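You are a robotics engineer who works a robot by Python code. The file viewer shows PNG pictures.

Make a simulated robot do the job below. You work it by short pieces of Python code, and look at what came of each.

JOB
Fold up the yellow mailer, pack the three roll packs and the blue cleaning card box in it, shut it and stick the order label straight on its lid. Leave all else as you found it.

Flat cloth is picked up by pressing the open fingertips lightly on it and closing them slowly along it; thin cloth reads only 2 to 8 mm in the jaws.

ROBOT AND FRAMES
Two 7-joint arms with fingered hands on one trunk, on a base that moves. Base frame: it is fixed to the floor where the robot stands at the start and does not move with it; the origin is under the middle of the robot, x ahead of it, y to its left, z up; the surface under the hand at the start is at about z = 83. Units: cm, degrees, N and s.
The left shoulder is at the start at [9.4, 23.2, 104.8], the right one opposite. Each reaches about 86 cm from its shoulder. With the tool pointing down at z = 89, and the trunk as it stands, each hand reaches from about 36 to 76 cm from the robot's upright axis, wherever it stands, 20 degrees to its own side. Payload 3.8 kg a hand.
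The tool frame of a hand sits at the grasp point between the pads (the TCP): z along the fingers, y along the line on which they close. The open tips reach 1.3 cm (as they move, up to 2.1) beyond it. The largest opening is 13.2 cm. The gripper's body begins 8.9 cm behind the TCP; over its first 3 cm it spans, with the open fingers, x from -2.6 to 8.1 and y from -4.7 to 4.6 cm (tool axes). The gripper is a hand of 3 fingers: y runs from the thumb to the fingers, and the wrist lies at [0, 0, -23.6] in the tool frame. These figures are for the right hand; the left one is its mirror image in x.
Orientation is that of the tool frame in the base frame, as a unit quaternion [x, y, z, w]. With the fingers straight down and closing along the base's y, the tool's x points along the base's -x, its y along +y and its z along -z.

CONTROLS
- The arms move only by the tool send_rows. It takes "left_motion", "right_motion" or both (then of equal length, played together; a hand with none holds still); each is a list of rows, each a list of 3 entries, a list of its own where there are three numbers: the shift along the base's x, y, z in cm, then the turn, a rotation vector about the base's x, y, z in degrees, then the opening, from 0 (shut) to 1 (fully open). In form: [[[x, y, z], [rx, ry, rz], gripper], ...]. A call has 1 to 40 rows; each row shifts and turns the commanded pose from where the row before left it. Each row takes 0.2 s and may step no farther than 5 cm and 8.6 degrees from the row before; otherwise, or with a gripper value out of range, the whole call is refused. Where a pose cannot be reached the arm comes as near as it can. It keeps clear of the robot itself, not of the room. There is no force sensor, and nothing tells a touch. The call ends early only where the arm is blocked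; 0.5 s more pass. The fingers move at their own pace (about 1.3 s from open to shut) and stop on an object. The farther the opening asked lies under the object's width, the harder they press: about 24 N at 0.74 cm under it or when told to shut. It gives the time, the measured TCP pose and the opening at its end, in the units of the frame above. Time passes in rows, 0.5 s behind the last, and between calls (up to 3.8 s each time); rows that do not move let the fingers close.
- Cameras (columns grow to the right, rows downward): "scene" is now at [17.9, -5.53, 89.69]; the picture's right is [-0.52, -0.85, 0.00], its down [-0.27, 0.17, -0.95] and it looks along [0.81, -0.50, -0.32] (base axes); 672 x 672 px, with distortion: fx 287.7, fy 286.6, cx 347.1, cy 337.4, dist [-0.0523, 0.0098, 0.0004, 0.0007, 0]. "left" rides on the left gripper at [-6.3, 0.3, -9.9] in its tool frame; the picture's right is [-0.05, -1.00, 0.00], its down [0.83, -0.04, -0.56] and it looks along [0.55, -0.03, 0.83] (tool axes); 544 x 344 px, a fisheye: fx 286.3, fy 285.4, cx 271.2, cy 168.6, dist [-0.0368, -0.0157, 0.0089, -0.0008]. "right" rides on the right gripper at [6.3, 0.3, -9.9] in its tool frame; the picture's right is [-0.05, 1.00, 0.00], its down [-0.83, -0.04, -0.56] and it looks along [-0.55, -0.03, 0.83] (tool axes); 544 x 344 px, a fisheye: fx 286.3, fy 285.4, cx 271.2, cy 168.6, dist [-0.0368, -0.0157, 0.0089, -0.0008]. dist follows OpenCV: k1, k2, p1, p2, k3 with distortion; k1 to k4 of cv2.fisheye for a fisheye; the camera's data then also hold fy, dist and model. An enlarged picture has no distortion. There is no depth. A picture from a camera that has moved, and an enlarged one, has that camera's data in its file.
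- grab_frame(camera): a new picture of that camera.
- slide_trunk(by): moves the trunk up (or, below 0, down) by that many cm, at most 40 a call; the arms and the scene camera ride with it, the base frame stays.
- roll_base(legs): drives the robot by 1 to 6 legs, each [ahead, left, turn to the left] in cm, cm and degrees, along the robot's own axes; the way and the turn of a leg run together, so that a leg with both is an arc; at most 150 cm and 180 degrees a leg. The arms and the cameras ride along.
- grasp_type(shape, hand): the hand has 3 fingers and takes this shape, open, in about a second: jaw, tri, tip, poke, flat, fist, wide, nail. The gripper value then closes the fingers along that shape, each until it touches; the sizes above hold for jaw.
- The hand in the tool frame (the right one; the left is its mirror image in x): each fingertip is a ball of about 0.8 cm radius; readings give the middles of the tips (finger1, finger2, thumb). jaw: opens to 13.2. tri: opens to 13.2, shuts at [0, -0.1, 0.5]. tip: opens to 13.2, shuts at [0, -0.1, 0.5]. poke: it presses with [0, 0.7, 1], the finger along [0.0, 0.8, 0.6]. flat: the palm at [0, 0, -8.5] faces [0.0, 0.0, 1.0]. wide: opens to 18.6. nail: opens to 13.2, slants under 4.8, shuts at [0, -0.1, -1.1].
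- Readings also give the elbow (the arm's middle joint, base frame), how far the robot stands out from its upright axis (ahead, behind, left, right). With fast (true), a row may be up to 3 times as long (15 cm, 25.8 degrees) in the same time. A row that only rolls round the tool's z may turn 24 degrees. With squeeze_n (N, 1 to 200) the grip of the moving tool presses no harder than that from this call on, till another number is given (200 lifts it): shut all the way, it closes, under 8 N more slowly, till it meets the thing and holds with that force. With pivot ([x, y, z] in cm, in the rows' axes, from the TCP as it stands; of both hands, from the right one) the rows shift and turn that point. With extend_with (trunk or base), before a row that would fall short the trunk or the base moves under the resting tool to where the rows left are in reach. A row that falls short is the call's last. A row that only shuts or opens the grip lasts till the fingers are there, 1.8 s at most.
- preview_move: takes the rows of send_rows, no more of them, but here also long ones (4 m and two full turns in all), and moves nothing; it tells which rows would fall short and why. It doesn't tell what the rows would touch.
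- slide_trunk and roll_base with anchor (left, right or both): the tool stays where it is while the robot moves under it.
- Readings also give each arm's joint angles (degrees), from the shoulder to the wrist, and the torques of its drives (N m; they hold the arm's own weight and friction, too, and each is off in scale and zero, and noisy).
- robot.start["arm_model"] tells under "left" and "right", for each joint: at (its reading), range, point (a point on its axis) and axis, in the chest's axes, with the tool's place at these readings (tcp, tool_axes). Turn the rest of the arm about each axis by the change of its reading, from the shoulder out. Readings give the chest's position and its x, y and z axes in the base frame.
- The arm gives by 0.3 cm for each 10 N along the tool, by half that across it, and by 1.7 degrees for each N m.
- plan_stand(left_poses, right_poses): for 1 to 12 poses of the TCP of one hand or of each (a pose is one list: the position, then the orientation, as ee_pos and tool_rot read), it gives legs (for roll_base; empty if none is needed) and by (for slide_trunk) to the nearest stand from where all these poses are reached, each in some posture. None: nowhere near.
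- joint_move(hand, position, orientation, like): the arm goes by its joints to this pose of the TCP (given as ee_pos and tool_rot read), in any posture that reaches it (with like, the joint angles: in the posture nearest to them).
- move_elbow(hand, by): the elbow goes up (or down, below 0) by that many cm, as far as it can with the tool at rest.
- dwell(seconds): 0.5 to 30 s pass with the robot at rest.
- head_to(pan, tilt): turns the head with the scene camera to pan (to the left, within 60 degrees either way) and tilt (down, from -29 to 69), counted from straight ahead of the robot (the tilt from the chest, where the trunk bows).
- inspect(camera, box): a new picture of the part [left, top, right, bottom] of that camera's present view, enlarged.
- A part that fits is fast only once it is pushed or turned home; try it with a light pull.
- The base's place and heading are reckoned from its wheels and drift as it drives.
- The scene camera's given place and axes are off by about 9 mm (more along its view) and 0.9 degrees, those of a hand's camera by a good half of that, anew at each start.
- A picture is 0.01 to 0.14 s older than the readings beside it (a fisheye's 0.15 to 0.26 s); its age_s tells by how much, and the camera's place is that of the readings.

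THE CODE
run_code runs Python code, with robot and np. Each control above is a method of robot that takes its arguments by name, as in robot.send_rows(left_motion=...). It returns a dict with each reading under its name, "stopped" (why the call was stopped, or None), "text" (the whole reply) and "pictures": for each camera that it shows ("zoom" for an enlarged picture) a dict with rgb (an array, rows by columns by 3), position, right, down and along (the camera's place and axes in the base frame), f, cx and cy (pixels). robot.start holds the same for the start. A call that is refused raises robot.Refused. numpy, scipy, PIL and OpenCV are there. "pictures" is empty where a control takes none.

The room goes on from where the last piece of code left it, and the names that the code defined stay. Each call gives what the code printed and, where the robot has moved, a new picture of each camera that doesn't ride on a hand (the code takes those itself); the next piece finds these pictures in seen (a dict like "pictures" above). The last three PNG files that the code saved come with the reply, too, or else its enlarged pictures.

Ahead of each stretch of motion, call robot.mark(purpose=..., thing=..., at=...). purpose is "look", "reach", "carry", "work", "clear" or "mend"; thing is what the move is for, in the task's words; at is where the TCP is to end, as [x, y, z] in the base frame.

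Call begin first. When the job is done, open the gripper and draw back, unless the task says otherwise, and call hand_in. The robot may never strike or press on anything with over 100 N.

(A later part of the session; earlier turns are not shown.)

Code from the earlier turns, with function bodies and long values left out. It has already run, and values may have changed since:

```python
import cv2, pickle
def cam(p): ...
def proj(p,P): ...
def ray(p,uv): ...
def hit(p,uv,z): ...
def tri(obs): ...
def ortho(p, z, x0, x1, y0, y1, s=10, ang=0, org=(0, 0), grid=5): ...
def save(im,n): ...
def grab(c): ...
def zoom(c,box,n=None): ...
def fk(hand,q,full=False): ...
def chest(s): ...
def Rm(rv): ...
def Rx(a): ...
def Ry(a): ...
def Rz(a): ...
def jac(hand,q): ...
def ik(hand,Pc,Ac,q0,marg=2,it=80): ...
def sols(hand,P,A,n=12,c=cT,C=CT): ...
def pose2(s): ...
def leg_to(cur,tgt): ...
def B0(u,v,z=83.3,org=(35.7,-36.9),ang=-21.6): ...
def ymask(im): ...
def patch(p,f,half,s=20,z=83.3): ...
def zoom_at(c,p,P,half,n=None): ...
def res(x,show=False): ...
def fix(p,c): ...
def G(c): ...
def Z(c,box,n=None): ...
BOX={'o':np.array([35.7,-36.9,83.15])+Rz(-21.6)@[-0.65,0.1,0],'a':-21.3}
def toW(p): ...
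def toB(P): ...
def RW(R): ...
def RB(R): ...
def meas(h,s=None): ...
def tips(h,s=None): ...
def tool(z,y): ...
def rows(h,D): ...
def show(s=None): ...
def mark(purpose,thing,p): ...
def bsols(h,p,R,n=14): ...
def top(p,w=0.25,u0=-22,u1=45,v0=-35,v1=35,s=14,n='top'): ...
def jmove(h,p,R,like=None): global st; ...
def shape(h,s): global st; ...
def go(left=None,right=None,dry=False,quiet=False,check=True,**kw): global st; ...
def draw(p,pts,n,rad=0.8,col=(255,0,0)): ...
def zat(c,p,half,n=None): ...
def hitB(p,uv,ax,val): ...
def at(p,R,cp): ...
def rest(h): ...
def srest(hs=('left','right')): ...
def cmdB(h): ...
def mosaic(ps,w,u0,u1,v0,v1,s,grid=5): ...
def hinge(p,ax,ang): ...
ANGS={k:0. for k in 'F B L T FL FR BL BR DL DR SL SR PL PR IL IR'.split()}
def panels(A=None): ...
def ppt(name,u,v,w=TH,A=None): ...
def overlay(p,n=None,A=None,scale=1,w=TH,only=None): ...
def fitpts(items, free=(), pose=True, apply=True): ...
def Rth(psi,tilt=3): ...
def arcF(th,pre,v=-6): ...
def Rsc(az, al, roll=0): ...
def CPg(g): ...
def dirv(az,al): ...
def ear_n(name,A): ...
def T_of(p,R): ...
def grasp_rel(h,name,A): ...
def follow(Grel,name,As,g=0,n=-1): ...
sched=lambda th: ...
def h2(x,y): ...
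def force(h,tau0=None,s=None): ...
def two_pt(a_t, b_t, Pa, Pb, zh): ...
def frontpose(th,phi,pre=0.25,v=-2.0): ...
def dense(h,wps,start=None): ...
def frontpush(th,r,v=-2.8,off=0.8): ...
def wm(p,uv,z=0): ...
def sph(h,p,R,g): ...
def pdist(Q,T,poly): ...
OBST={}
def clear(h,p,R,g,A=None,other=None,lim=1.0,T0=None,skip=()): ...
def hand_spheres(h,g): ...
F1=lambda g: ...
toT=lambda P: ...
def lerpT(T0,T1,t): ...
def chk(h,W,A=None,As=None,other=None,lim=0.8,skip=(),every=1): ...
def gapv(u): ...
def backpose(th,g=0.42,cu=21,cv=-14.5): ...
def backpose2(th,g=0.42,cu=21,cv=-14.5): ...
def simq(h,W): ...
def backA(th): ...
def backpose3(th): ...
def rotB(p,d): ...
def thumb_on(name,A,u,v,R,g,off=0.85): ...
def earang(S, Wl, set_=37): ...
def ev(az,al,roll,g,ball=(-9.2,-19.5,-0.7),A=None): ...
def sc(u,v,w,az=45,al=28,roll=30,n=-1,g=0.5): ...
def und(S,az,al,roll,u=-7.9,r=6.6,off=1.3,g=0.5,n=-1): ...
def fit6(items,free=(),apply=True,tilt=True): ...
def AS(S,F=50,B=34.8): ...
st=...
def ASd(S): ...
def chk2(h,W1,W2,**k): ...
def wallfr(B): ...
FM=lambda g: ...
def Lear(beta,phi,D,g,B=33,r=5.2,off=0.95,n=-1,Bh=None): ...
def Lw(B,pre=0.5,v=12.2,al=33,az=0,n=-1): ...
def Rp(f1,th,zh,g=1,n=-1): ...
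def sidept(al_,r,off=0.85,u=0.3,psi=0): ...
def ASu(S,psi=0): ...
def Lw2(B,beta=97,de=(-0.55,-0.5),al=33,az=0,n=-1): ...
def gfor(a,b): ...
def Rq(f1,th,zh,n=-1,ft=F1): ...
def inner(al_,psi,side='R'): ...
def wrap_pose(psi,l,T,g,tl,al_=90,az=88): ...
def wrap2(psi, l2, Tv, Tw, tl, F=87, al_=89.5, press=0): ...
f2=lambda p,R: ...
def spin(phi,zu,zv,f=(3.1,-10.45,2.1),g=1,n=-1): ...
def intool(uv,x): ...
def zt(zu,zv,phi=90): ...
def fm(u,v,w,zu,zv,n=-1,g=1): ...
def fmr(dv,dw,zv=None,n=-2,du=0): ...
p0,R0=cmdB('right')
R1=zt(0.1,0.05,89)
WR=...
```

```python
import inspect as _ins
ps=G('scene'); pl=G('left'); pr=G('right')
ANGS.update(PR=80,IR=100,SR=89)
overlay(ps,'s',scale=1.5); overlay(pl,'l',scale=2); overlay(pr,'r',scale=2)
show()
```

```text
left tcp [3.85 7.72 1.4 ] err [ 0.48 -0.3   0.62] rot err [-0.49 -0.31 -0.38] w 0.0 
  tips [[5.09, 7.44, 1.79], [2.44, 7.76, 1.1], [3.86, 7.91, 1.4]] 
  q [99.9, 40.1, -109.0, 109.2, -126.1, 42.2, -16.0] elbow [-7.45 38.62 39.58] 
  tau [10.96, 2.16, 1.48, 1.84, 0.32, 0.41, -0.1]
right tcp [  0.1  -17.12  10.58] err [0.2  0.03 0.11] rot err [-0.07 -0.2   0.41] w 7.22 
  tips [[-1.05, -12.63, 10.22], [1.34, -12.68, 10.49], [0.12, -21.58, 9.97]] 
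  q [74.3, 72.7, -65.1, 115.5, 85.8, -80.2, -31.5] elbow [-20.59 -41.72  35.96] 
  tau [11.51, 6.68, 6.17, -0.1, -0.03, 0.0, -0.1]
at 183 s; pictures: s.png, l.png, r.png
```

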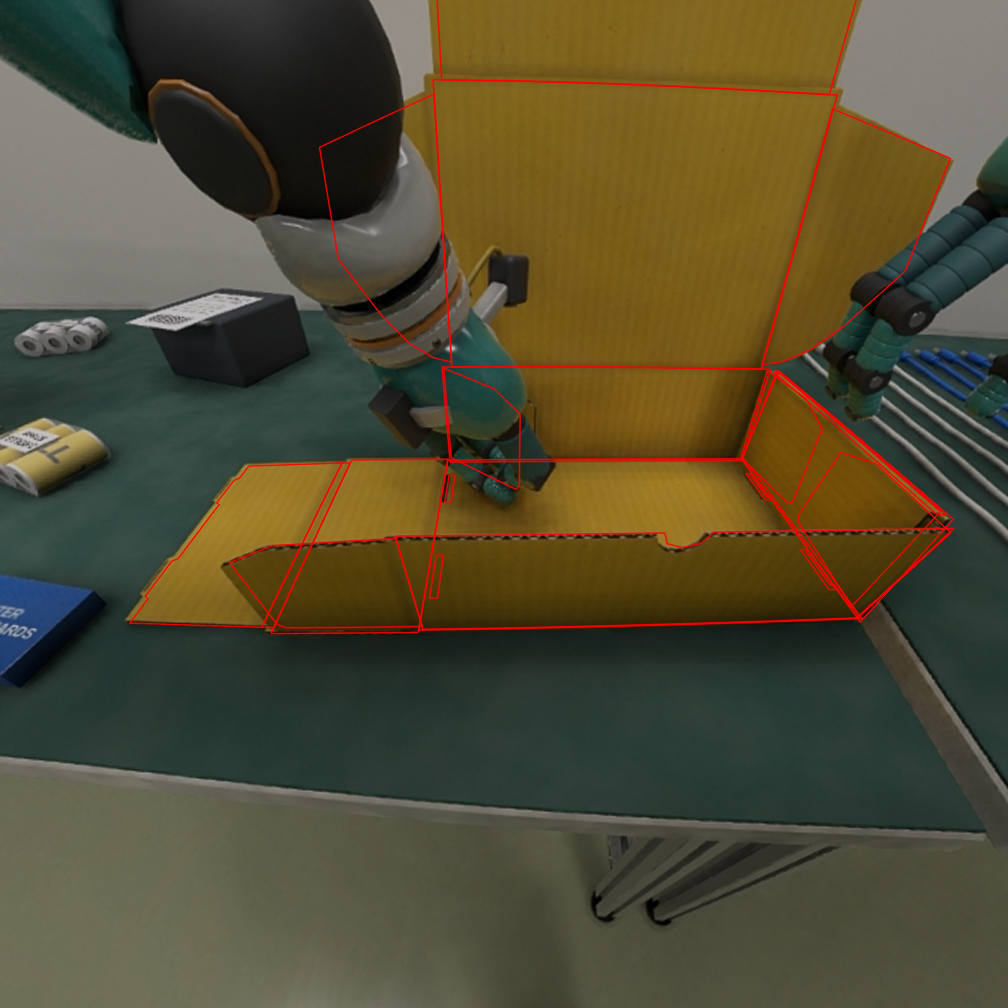

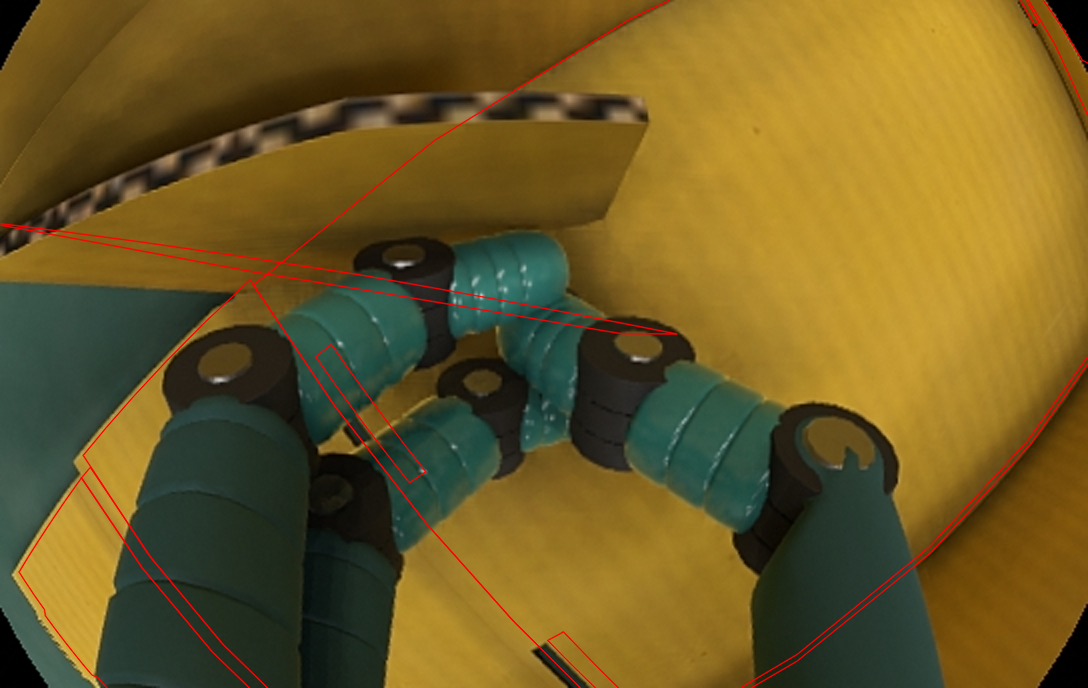

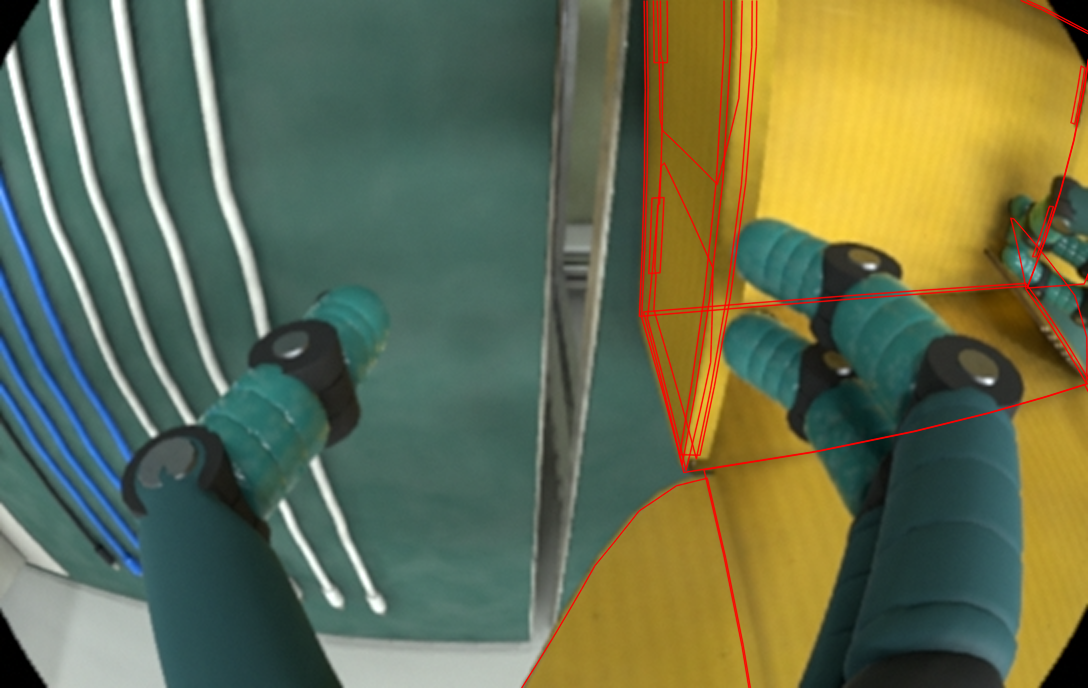

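```python
z1=zat('scene',(-8,-12.6,6),45); overlay(z1,'z1',scale=1.3)
z2=zat('scene',(4,-12.4,5),60); save(z2['rgb'],'z2')
z3=zat('scene',(-8,15,3),70); overlay(z3,'z3',scale=1.3)
```

```text
at 183 s; pictures: z1.png, z2.png, z3.png
```

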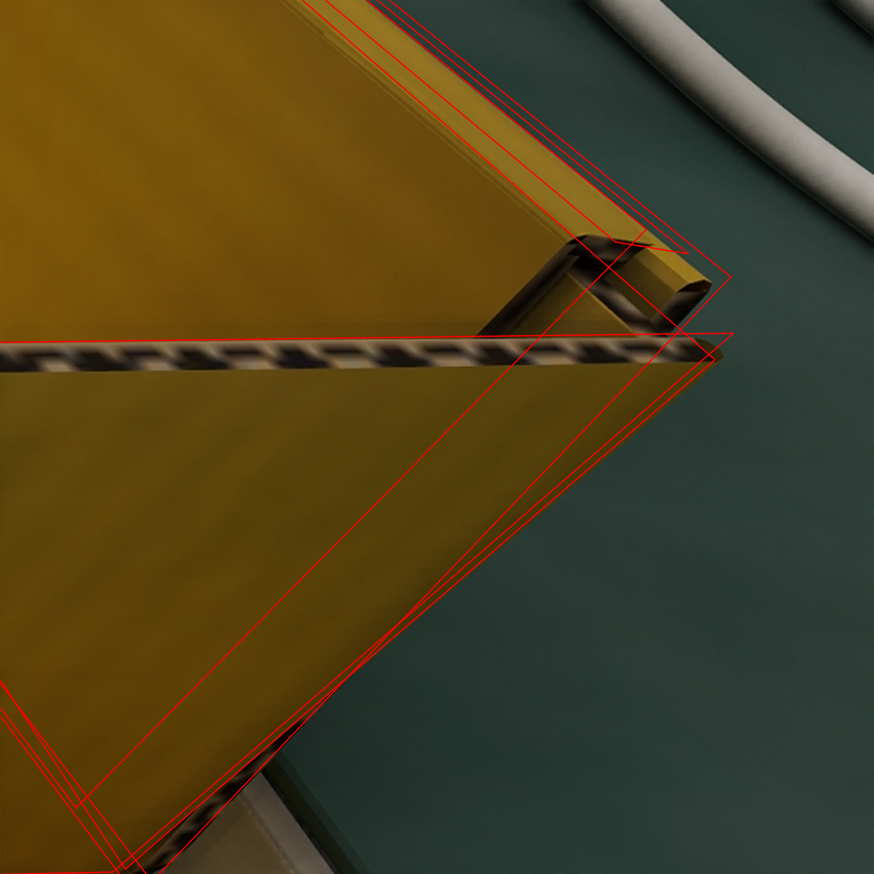

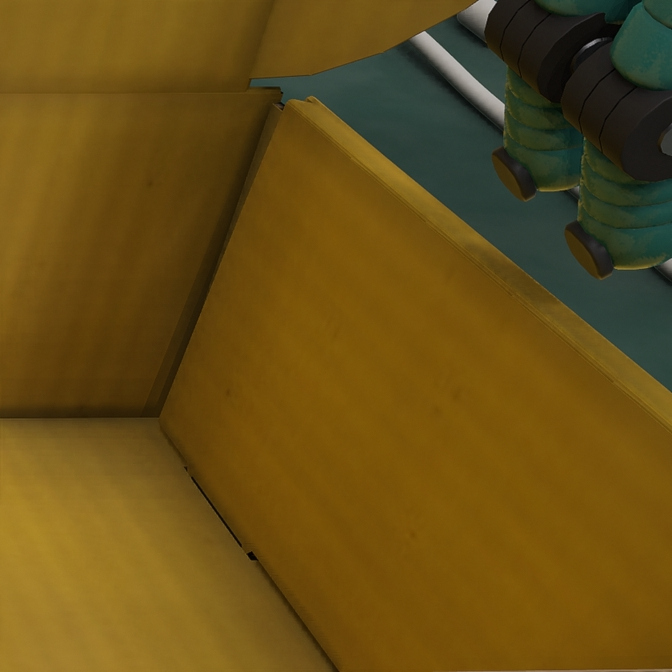

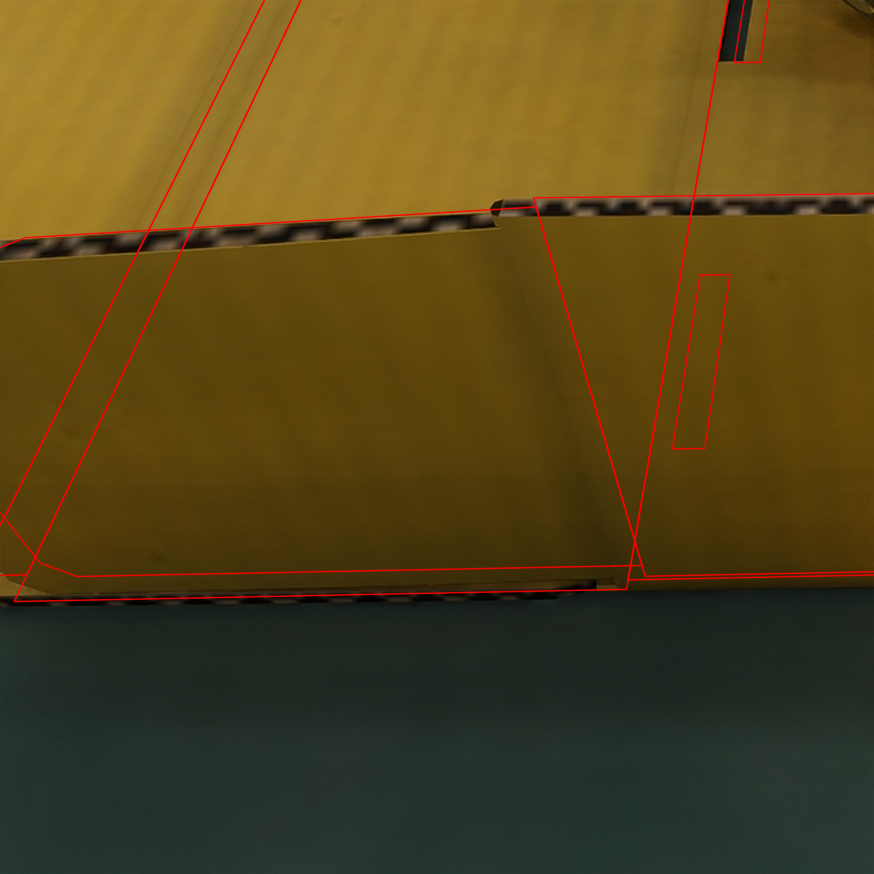

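```python
BOX['o']=toW((0,0.25,0)); 
R=zt(0.02,0.03,89); g=0.55
p1=at((0,-12.5,9.7),R,FM(g)); p2=at((0,-12.5,8.45),R,FM(g))
mark('work','yellow mailer: press the right side wall top down',p2)
go(right=[(p1,R,g,-2),(p2,R,g,0.35)])
z1=zat('scene',(-8,-12.6,6),45); overlay(z1,'z1',scale=1.3)
z2=zat('scene',(4,-12.4,5),60); save(z2['rgb'],'z2')
print(st['text'][:1500])
```

```text
left tcp [3.85 7.47 1.4 ] err [ 0.48 -0.3   0.62] rot err [-0.49 -0.31 -0.38] w 0.0 
  tips [[5.09, 7.19, 1.79], [2.44, 7.51, 1.1], [3.86, 7.66, 1.4]] 
  q [99.8, 40.1, -109.0, 109.1, -126.0, 42.2, -16.0] elbow [-7.33 38.35 39.52] 
  tau [9.95, 1.95, 0.95, 2.41, 0.58, 0.21, -0.13]
right tcp [  0.09 -16.84   9.27] err [0.18 0.1  0.45] rot err [ 0.47 -0.25  0.57] w 7.17 
  tips [[-1.09, -12.36, 8.95], [1.31, -12.4, 9.03], [0.07, -21.31, 8.71]] 
  q [74.5, 69.0, -66.2, 110.8, 88.0, -82.8, -33.3] elbow [-19.26 -40.92  35.39] 
  tau [8.36, 5.64, 3.86, -0.86, -0.44, 0.08, -0.14]
t: 184.4
left_ee_pos: [35.42, -35.25, 84.55]
left_tool_rot: [0.467, 0.852, -0.116, 0.208]
left_grip_width: 0.0
left_shape: jaw
left_fingertips: [[-1.2, 0.55, 0.18], [1.14, -0.84, -0.25], [0.09, 0.16, -0.05]]
left_joint angles: [99.8, 40.1, -109.0, 109.1, -126.0, 42.2, -16.0]
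left_joint torques: [9.95, 1.95, 0.95, 2.41, 0.58, 0.21, -0.13]
left_elbow: [35.07, -2.41, 122.67]
right_ee_pos: [23.85, -56.96, 92.42]
right_tool_rot: [0.171, 0.985, 0.017, 0.015]
right_grip_width: 7.17
right_shape: jaw
right_fingertips: [[1.23, 4.46, 0.46], [-1.18, 4.44, 0.44], [0.0, -4.48, 0.39]]
right_joint angles: [74.5, 69.0, -66.2, 110.8, 88.0, -82.8, -33.3]
right_joint torques: [8.36, 5.64, 3.86, -0.86, -0.44, 0.08, -0.14]
right_elbow: [-2.37, -73.29, 118.54]
right joints allow a turn about the tool's z of: [200.0, -140.0]
trunk travel left (down, up): [-47.8, 0.3]
robot x, y, heading: [-7.85, -19.83, -20.8]
stands out: [49.5, 28.0, 38.9, 54.6]
chest position: [-9.59, -19.18, 118.06]
chest axes: [[0.9261, -0.3522, -0.1351], [0.3554, 0.9347, -0.0002], [0.1264, -0.0479, 0.9908]]
head pan, tilt: [-0.1, 39.9]
at 184 s; pictures: scene, z1.png, z2.png
```

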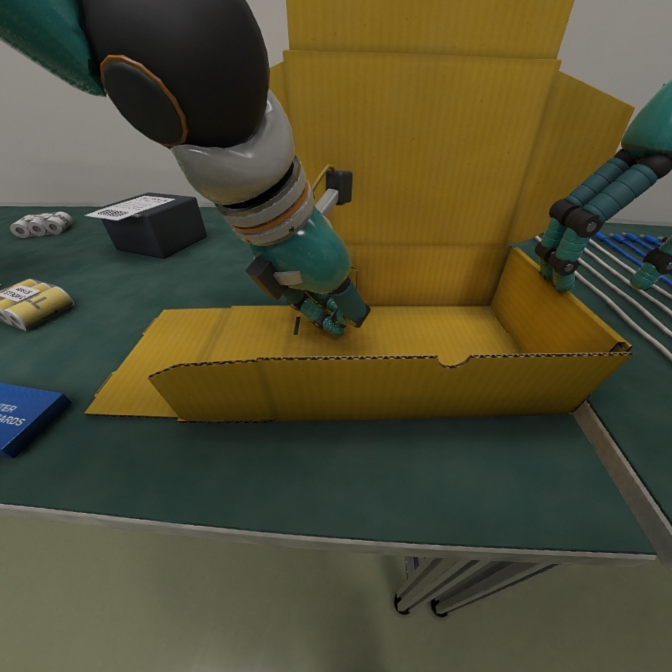

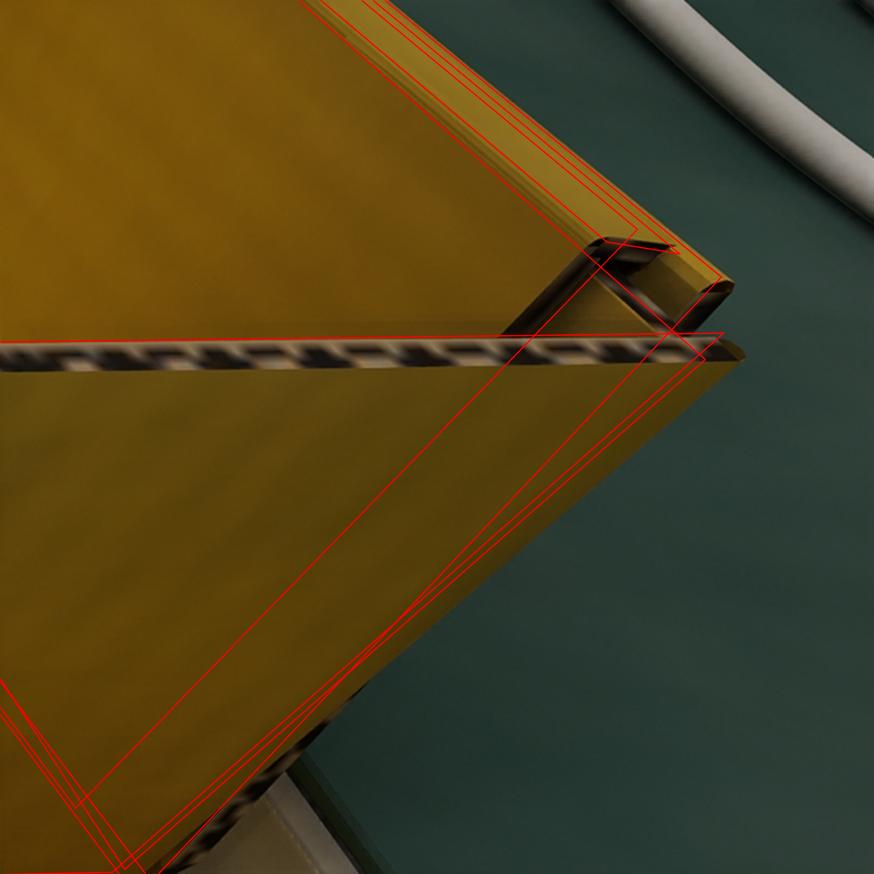

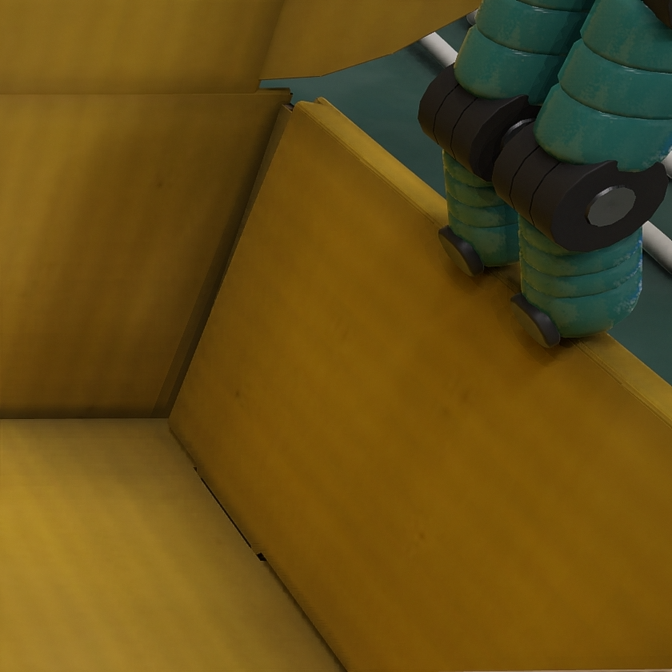

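```python
p3=at((0,-12.7,7.9),R,FM(g))
mark('work','yellow mailer: press the right side wall top down',p3)
go(right=[(p3,R,g,0.3)])
z1=zat('scene',(-8,-12.6,6),45); overlay(z1,'z1',scale=1.3)
z2=zat('scene',(4.5,-12.3,0.5),25); save(z2['rgb'],'z2')
z3=zat('scene',(0,-12.4,8),50); save(z3['rgb'],'z3')
```

```text
left tcp [3.84 7.47 1.4 ] err [ 0.47 -0.3   0.62] rot err [-0.41 -0.32 -0.26] w 0.0 
  tips [[5.08, 7.19, 1.79], [2.43, 7.5, 1.1], [3.86, 7.65, 1.4]] 
  q [99.8, 40.1, -109.0, 109.0, -126.0, 42.1, -16.0] elbow [-7.33 38.58 39.49] 
  tau [10.05, 1.8, 0.87, 2.62, 0.64, 0.27, -0.18]
right tcp [ -0.   -16.81   9.08] err [0.08 0.33 0.81] rot err [ 1.21 -0.48  0.46] w 7.24 
  tips [[-1.15, -12.25, 8.8], [1.23, -12.37, 8.9], [-0.03, -21.27, 8.46]] 
  q [73.9, 69.4, -65.9, 110.9, 88.0, -81.9, -33.7] elbow [-19.65 -41.36  35.45] 
  tau [5.39, 4.77, 1.09, -0.48, -0.63, -0.3, -0.18]
at 185 s; pictures: scene, z1.png, z2.png, z3.png
```

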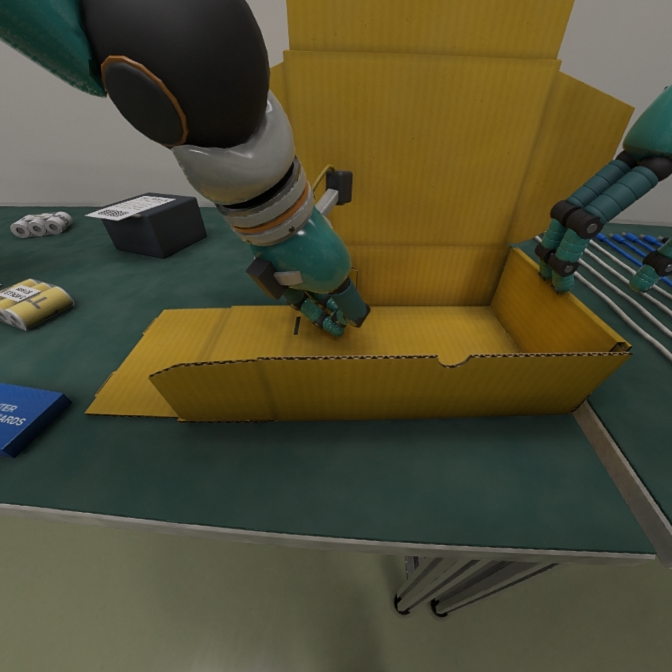

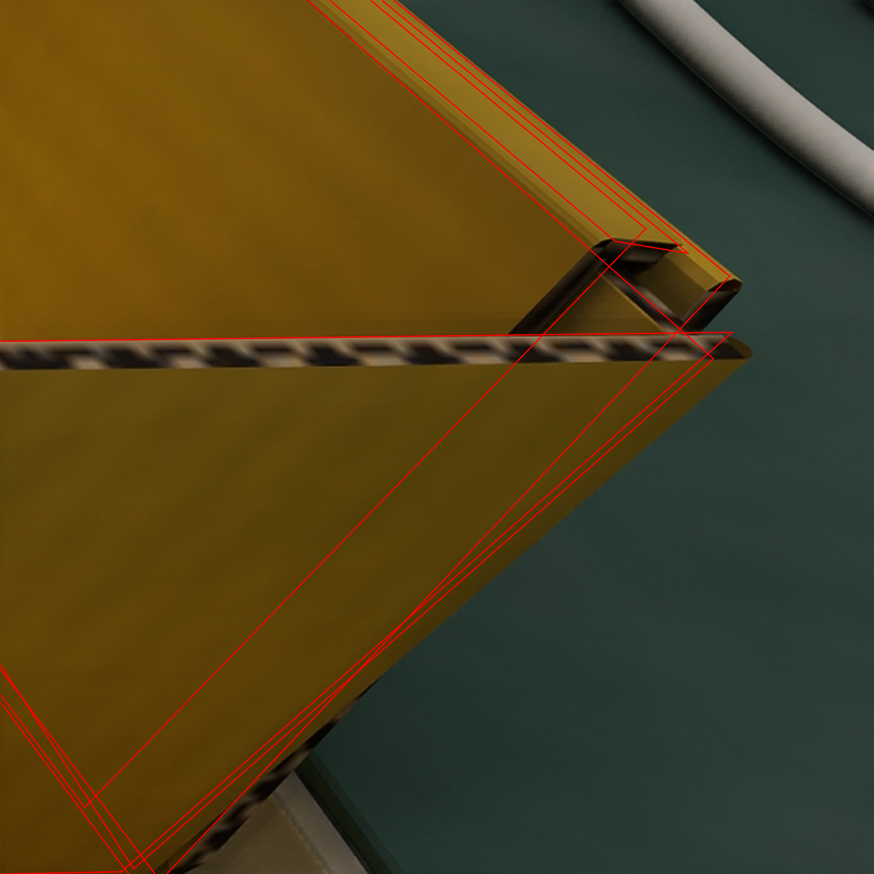

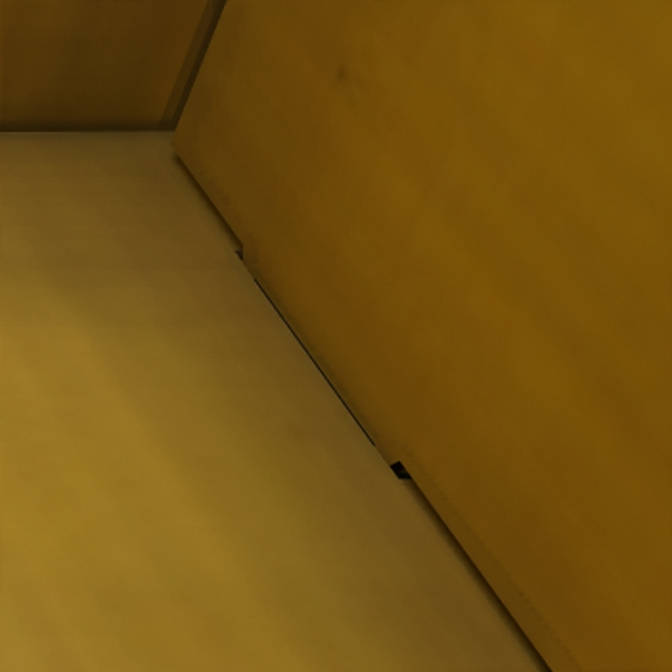

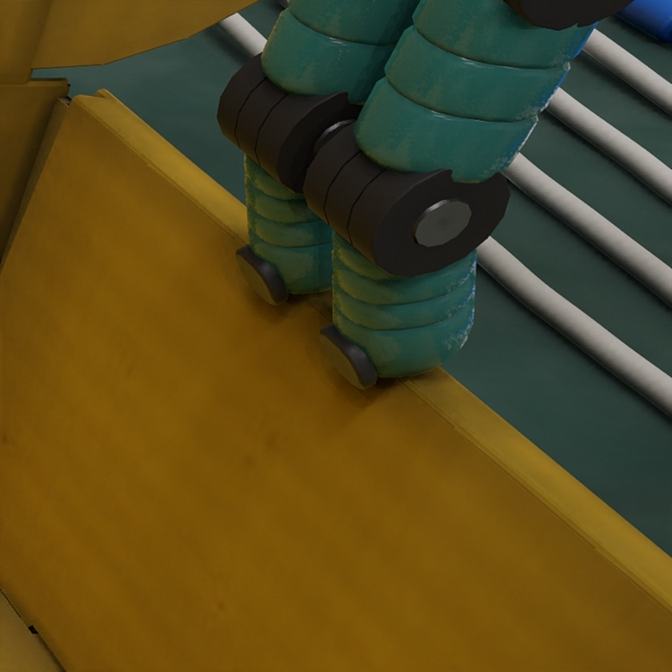

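```python
BOX['o']=toW((0,-0.1,0)); ANGS.update(PR=86,IR=94,SR=89.5)
pl=G('left'); ps=G('scene')
for E in (135,145,150,155,160,165):
    print(E,proj(pl,toW(ppt('BL',14.75,20.8,0,{'BL':E})))*2,proj(pl,toW(ppt('BL',9.1,20.8,0,{'BL':E})))*2,proj(ps,toW(ppt('BL',14.75,20.8,0,{'BL':E})))*1.5, clear('left',toB(meas('left')[0]),RB(meas('left')[1]),0,{'BL':E}))
z=zat('scene',(6,8,4),55); save(z['rgb'],'z1'); overlay(pl,'l',A={'BL':155},scale=2)
print(OBST)
```

```text
135 [647.09 364.86] [605.91 347.74] [514.75 414.92] {'table': ('f2tip', -0.4), 'base': ('f2tip', -0.67), 'BL': ('f1m', -0.9)}
145 [660.96 209.06] [613.2  273.51] [527.61 409.39] {'table': ('f2tip', -0.4), 'base': ('f2tip', -0.67), 'BL': ('f1d', -0.82)}
150 [655.53 136.48] [611.65 236.84] [532.68 406.48] {'table': ('f2tip', -0.4), 'base': ('f2tip', -0.67), 'BL': ('f1tip', -0.8)}
155 [642.92  70.8 ] [606.73 201.23] [536.82 403.52] {'table': ('f2tip', -0.4), 'base': ('f2tip', -0.67), 'BL': ('f1tip', -0.3)}
160 [624.41  13.23] [598.61 167.2 ] [540.04 400.54] {'table': ('f2tip', -0.4), 'base': ('f2tip', -0.67), 'BL': ('f1tip', 0.25)}
165 [601.32 -35.94] [587.53 135.16] [542.37 397.57] {'table': ('f2tip', -0.4), 'base': ('f2tip', -0.67), 'BL': ('f1tip', 0.78)}
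{'printer': (array([ 72.39, -12.49,  86.75]), np.float64(-39.34744995711945), array([5.4, 6.2, 3.7])), 'pack1': (array([53.25,  1.3 , 84.55]), np.float64(-45.34744995711945), array([3.2, 4.3, 1.5])), 'blue': (array([33.7 , -2.82, 84.05]), np.float64(-30.552469089838148), array([2.9, 4.7, 0.9])), 'hoses': (array([ 25.5 , -93.15,  83.65]), -24.6, array([30. , 19.5,  0.7]))}
at 185 s; pictures: z1.png, l.png
```

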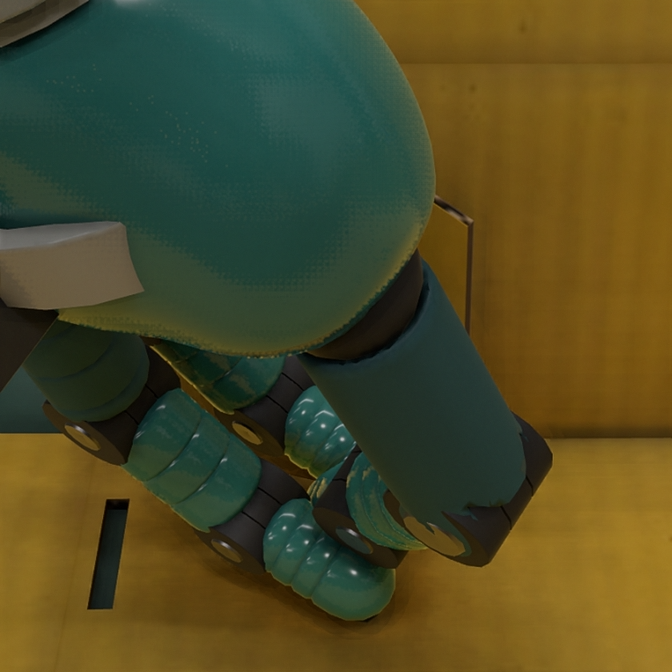

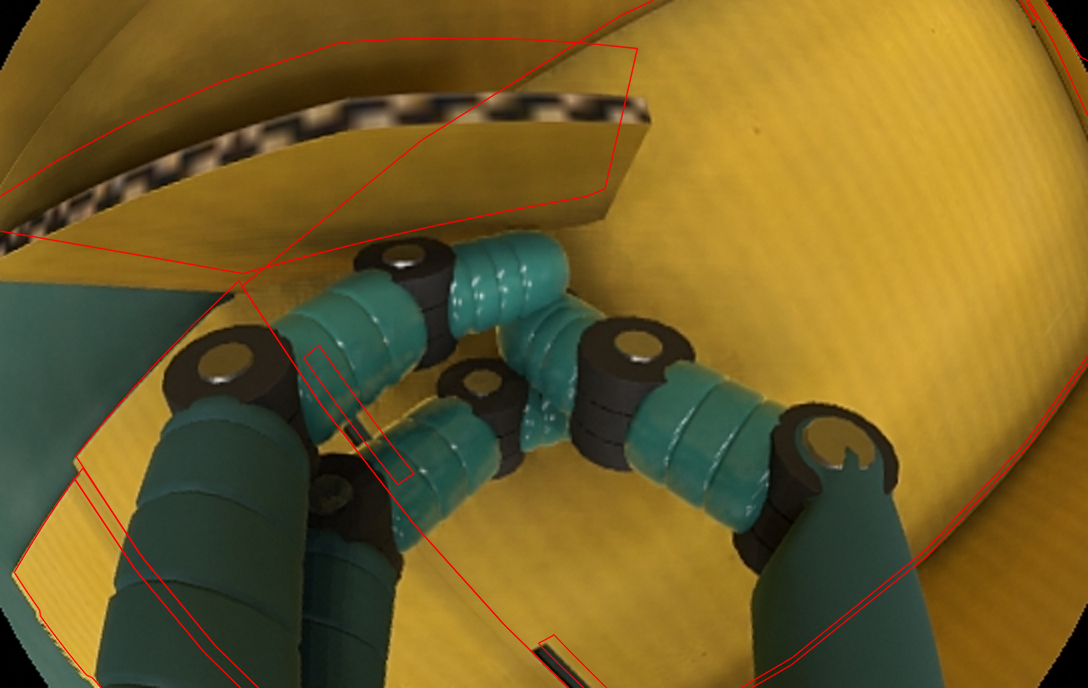

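```python
ANGS['BL']=152
def earpose(k,E,r=6.3,hh=2.6,al=25,dyaw=0,off=0.935):
    s=1 if k[0]=='B' else -1; A={k:E}
    c=ppt(k,s*(8.42+hh),12.8+r,0.135,A); d=ppt(k,s*(8.42+hh),13.8+r,0.135,A)-c; n=ppt(k,s*(8.42+hh),12.8+r,-0.865,A)-c
    nh=np.array([n[0],n[1],0]); nh/=np.linalg.norm(nh); dh=np.array([d[0],d[1],0]); dh/=np.linalg.norm(dh)
    R=Rz(dyaw)@tool(-nh*np.sin(np.radians(al))+np.array([0,0,-np.cos(np.radians(al))]),-dh*s)
    return at(c+n*off,R,[-1.2,0.8,0.5]),R
p0,R0=cmdB('left')
W=[(p0+[0,0,1.5],R0,0,-2)]
for E in (161,170): W.append((*earpose('BL',E,al=27),0,-2))
for E in range(162,65,-8): W.append((*earpose('BL',E,al=27),0,-1))
for w,E in zip(W[1:],[161,170]+list(range(162,65,-8))):
    print(E,w[0].round(1),clear('left',w[0],w[1],0,{'BL':E},lim=0.6))
go(left=W,dry=True)
```

```text
161 [4.4 6.8 3. ] {'BL': ('f1tip', 0.0)}
170 [5.3 6.2 2.9] {'BL': ('f1tip', 0.0)}
162 [4.5 6.7 3. ] {'BL': ('f1tip', 0.0)}
154 [3.7 7.4 3.1] {'BL': ('f1tip', 0.0)}
146 [3.  8.2 3.2] {'BL': ('f1tip', 0.0)}
138 [2.4 9.  3.3] {'BL': ('f1tip', 0.0)}
130 [1.9 9.9 3.3] {'BL': ('f1tip', 0.0)}
122 [ 1.6 10.9  3.4] {'BL': ('f1tip', 0.0)}
114 [ 1.4 11.9  3.4] {'BL': ('f1tip', 0.0)}
106 [ 1.4 13.   3.4] {'BL': ('f1tip', -0.0)}
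98 [ 1.5 14.   3.4] {'BL': ('f1tip', 0.0)}
90 [ 1.7 15.   3.4] {'BL': ('f1tip', -0.0)}
82 [ 2.1 16.   3.4] {'BL': ('f1tip', -0.0)}
74 [ 2.6 16.9  3.4] {'BL': ('f1tip', 0.0)}
66 [ 3.2 17.7  3.3] {'BL': ('f1tip', -0.0)}
20 rows; every row is in reach
at 185 s; pictures: scene
```

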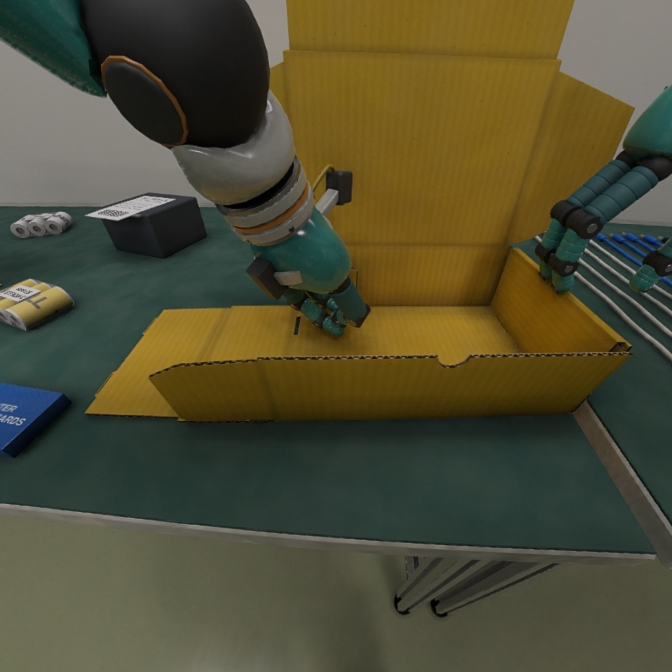

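```python
W=[(p0+[0.1,0,1.2],R0,0,-1)]
for E in (162,171): W.append((*earpose('BL',E,al=27),0,-2))
mark('work','yellow mailer: crease the back left ear',W[-1][0])
go(left=W)
pl=G('left'); overlay(pl,'l',A={'BL':170},scale=2)
z=zat('scene',(6,8,4),55); save(z['rgb'],'z1')
```

```text
left tcp [5.83 5.99 2.79] err [ 0.37 -0.14 -0.07] rot err [-0.06 -0.34  0.09] w 0.0 
  tips [[7.05, 6.36, 3.18], [4.72, 5.5, 2.26], [5.92, 6.11, 2.84]] 
  q [100.1, 31.2, -103.0, 103.0, -122.2, 61.0, 9.6] elbow [-6.3  33.61 38.73] 
  tau [16.84, 3.82, 5.7, 1.09, -0.69, 0.15, -0.04]
right tcp [  0.29 -16.72   9.05] err [0.37 0.32 0.78] rot err [ 1.09 -0.5   0.46] w 7.31 
  tips [[-0.86, -12.16, 8.76], [1.49, -12.14, 8.82], [0.26, -21.17, 8.44]] 
  q [74.0, 69.2, -66.1, 110.9, 87.8, -82.0, -33.4] elbow [-19.42 -40.98  34.99] 
  tau [7.26, 5.68, 2.14, -0.72, -0.61, -1.05, -0.15]
at 188 s; pictures: scene, l.png, z1.png
```

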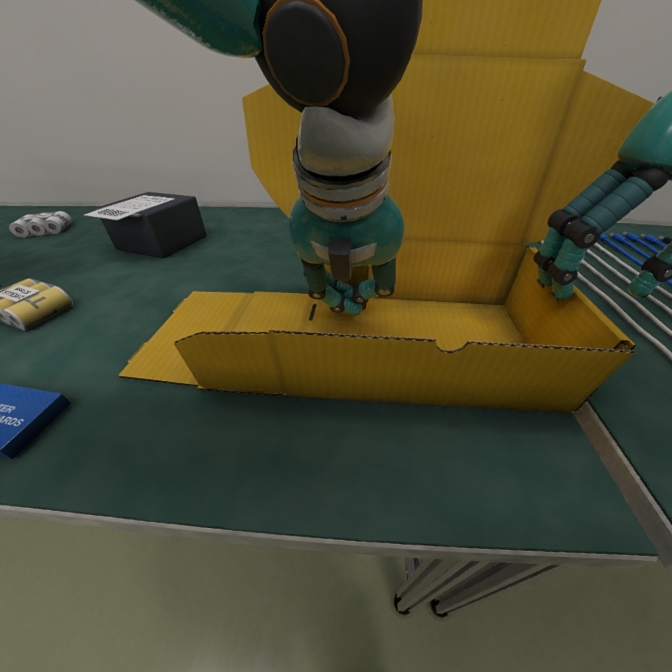

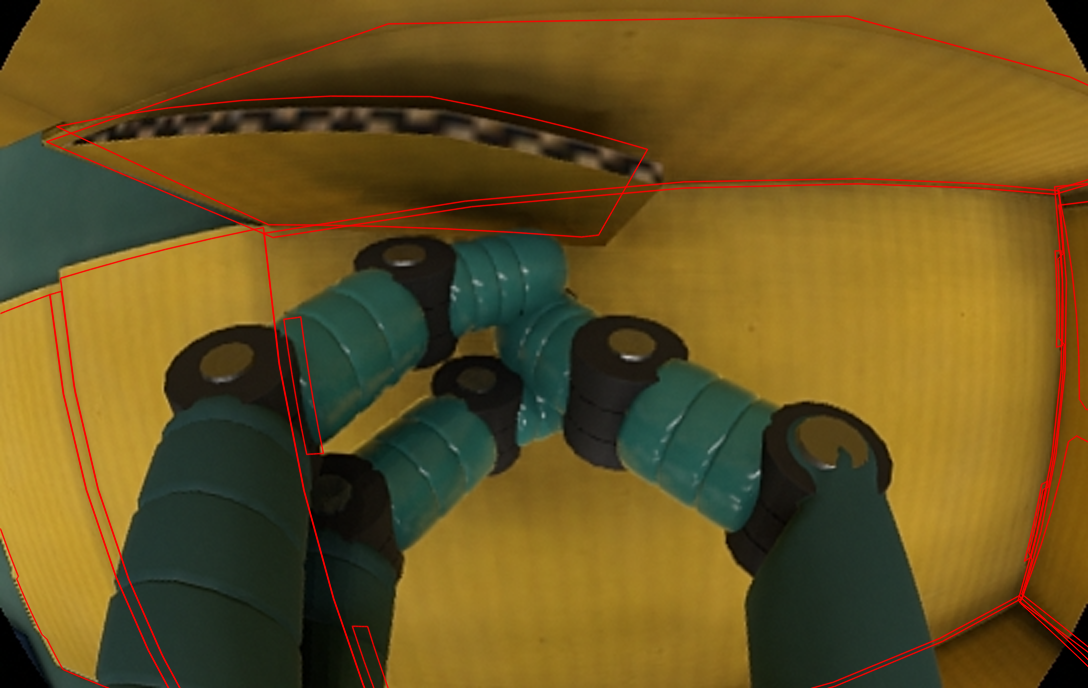

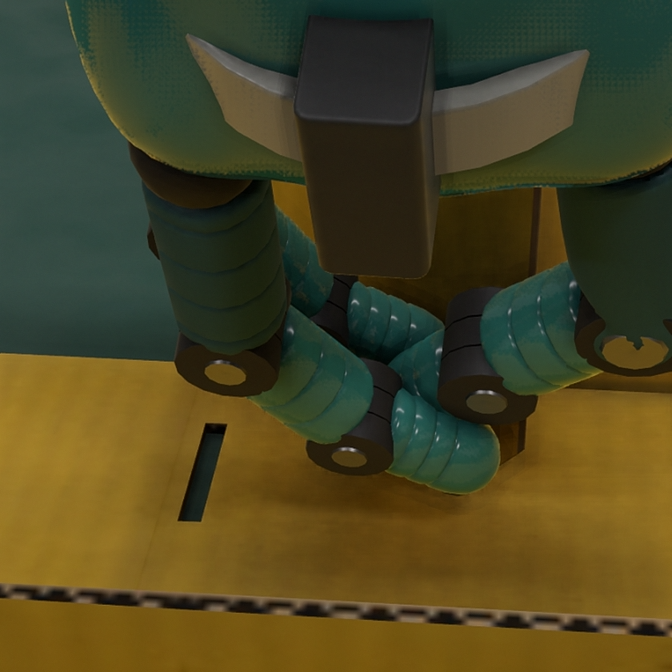

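```python
ps=G('scene'); overlay(ps,'s',A={'BL':170},scale=1.5)
z3=zat('scene',(0,-12.4,8),50); save(z3['rgb'],'z3')
z1=zat('scene',(-8,-12.6,4),70); overlay(z1,'z1',scale=1.3)
```

```text
at 188 s; pictures: s.png, z3.png, z1.png
```

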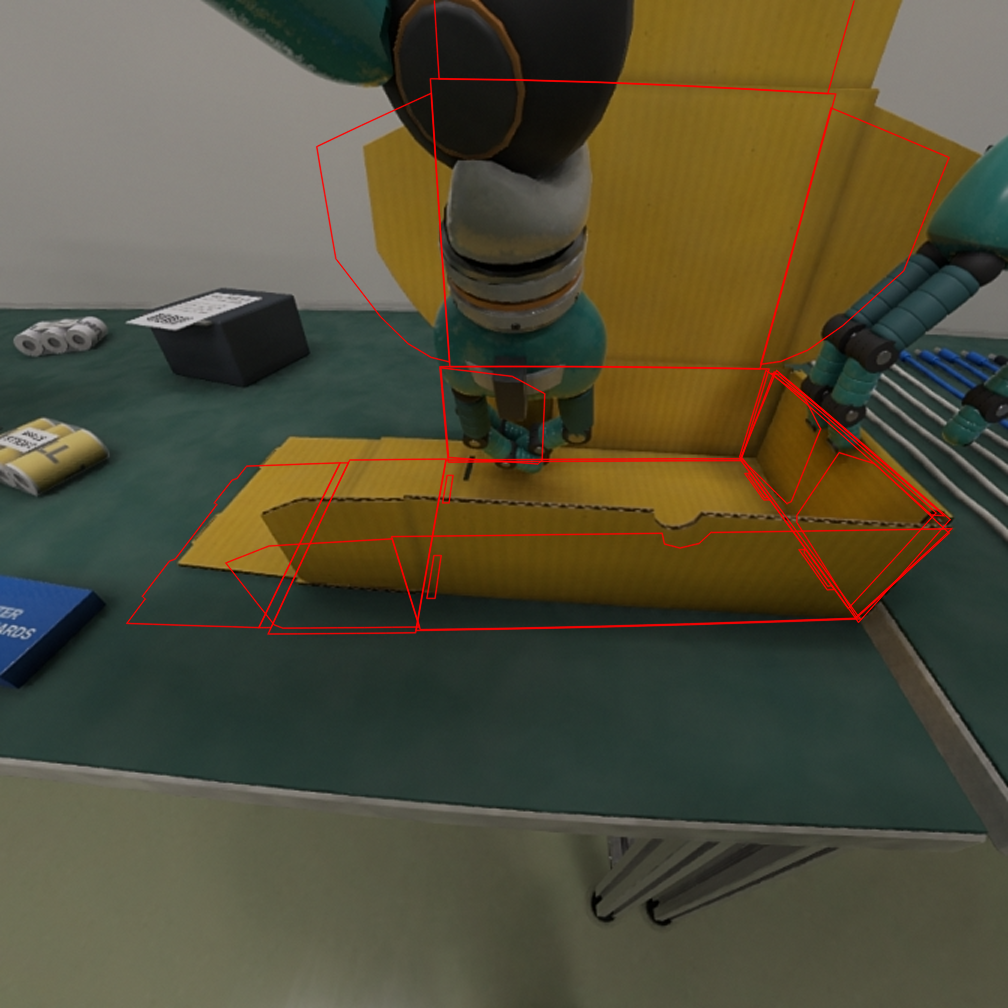

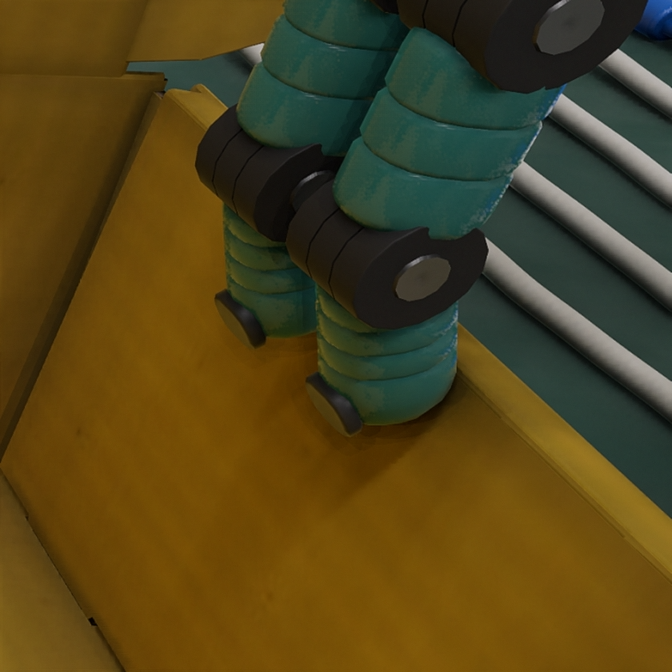

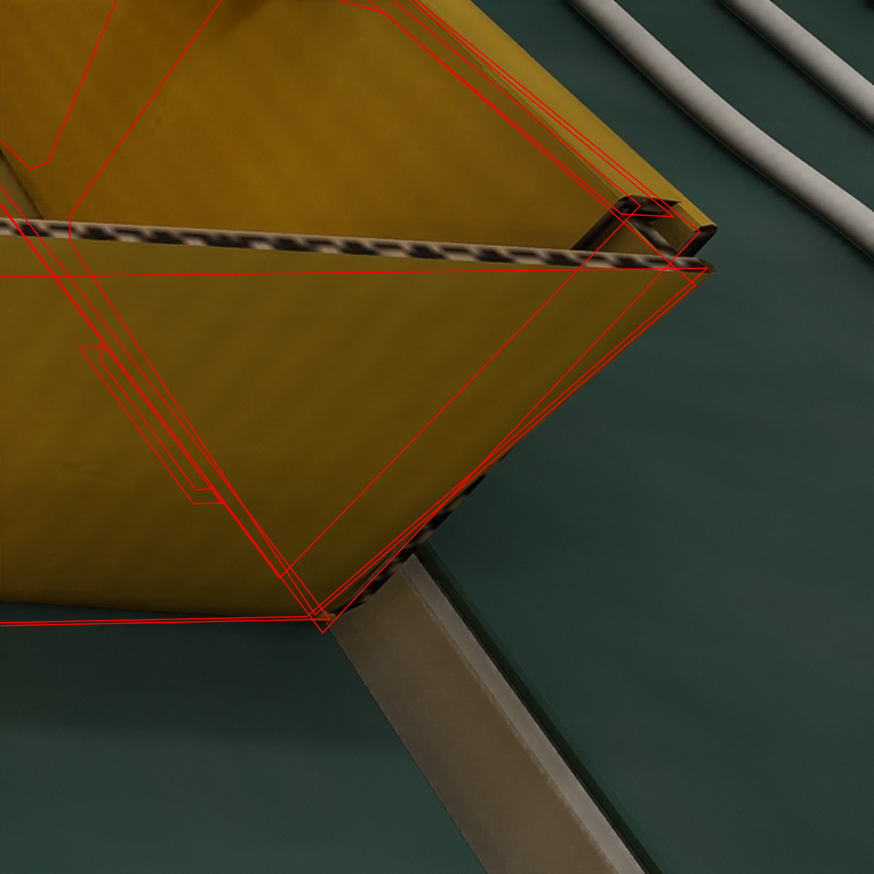

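```python
pl=G('left'); pr=G('right'); ps=G('scene')
save(cv2.resize(pl['rgb'],None,fx=2,fy=2,interpolation=cv2.INTER_CUBIC),'l'); overlay(pr,'r',scale=2)
z3=zat('scene',(-3,20,2),110); save(cv2.resize(z3['rgb'],None,fx=1.5,fy=1.5,interpolation=cv2.INTER_CUBIC),'z3')
```

```text
at 188 s; pictures: l.png, r.png, z3.png
```

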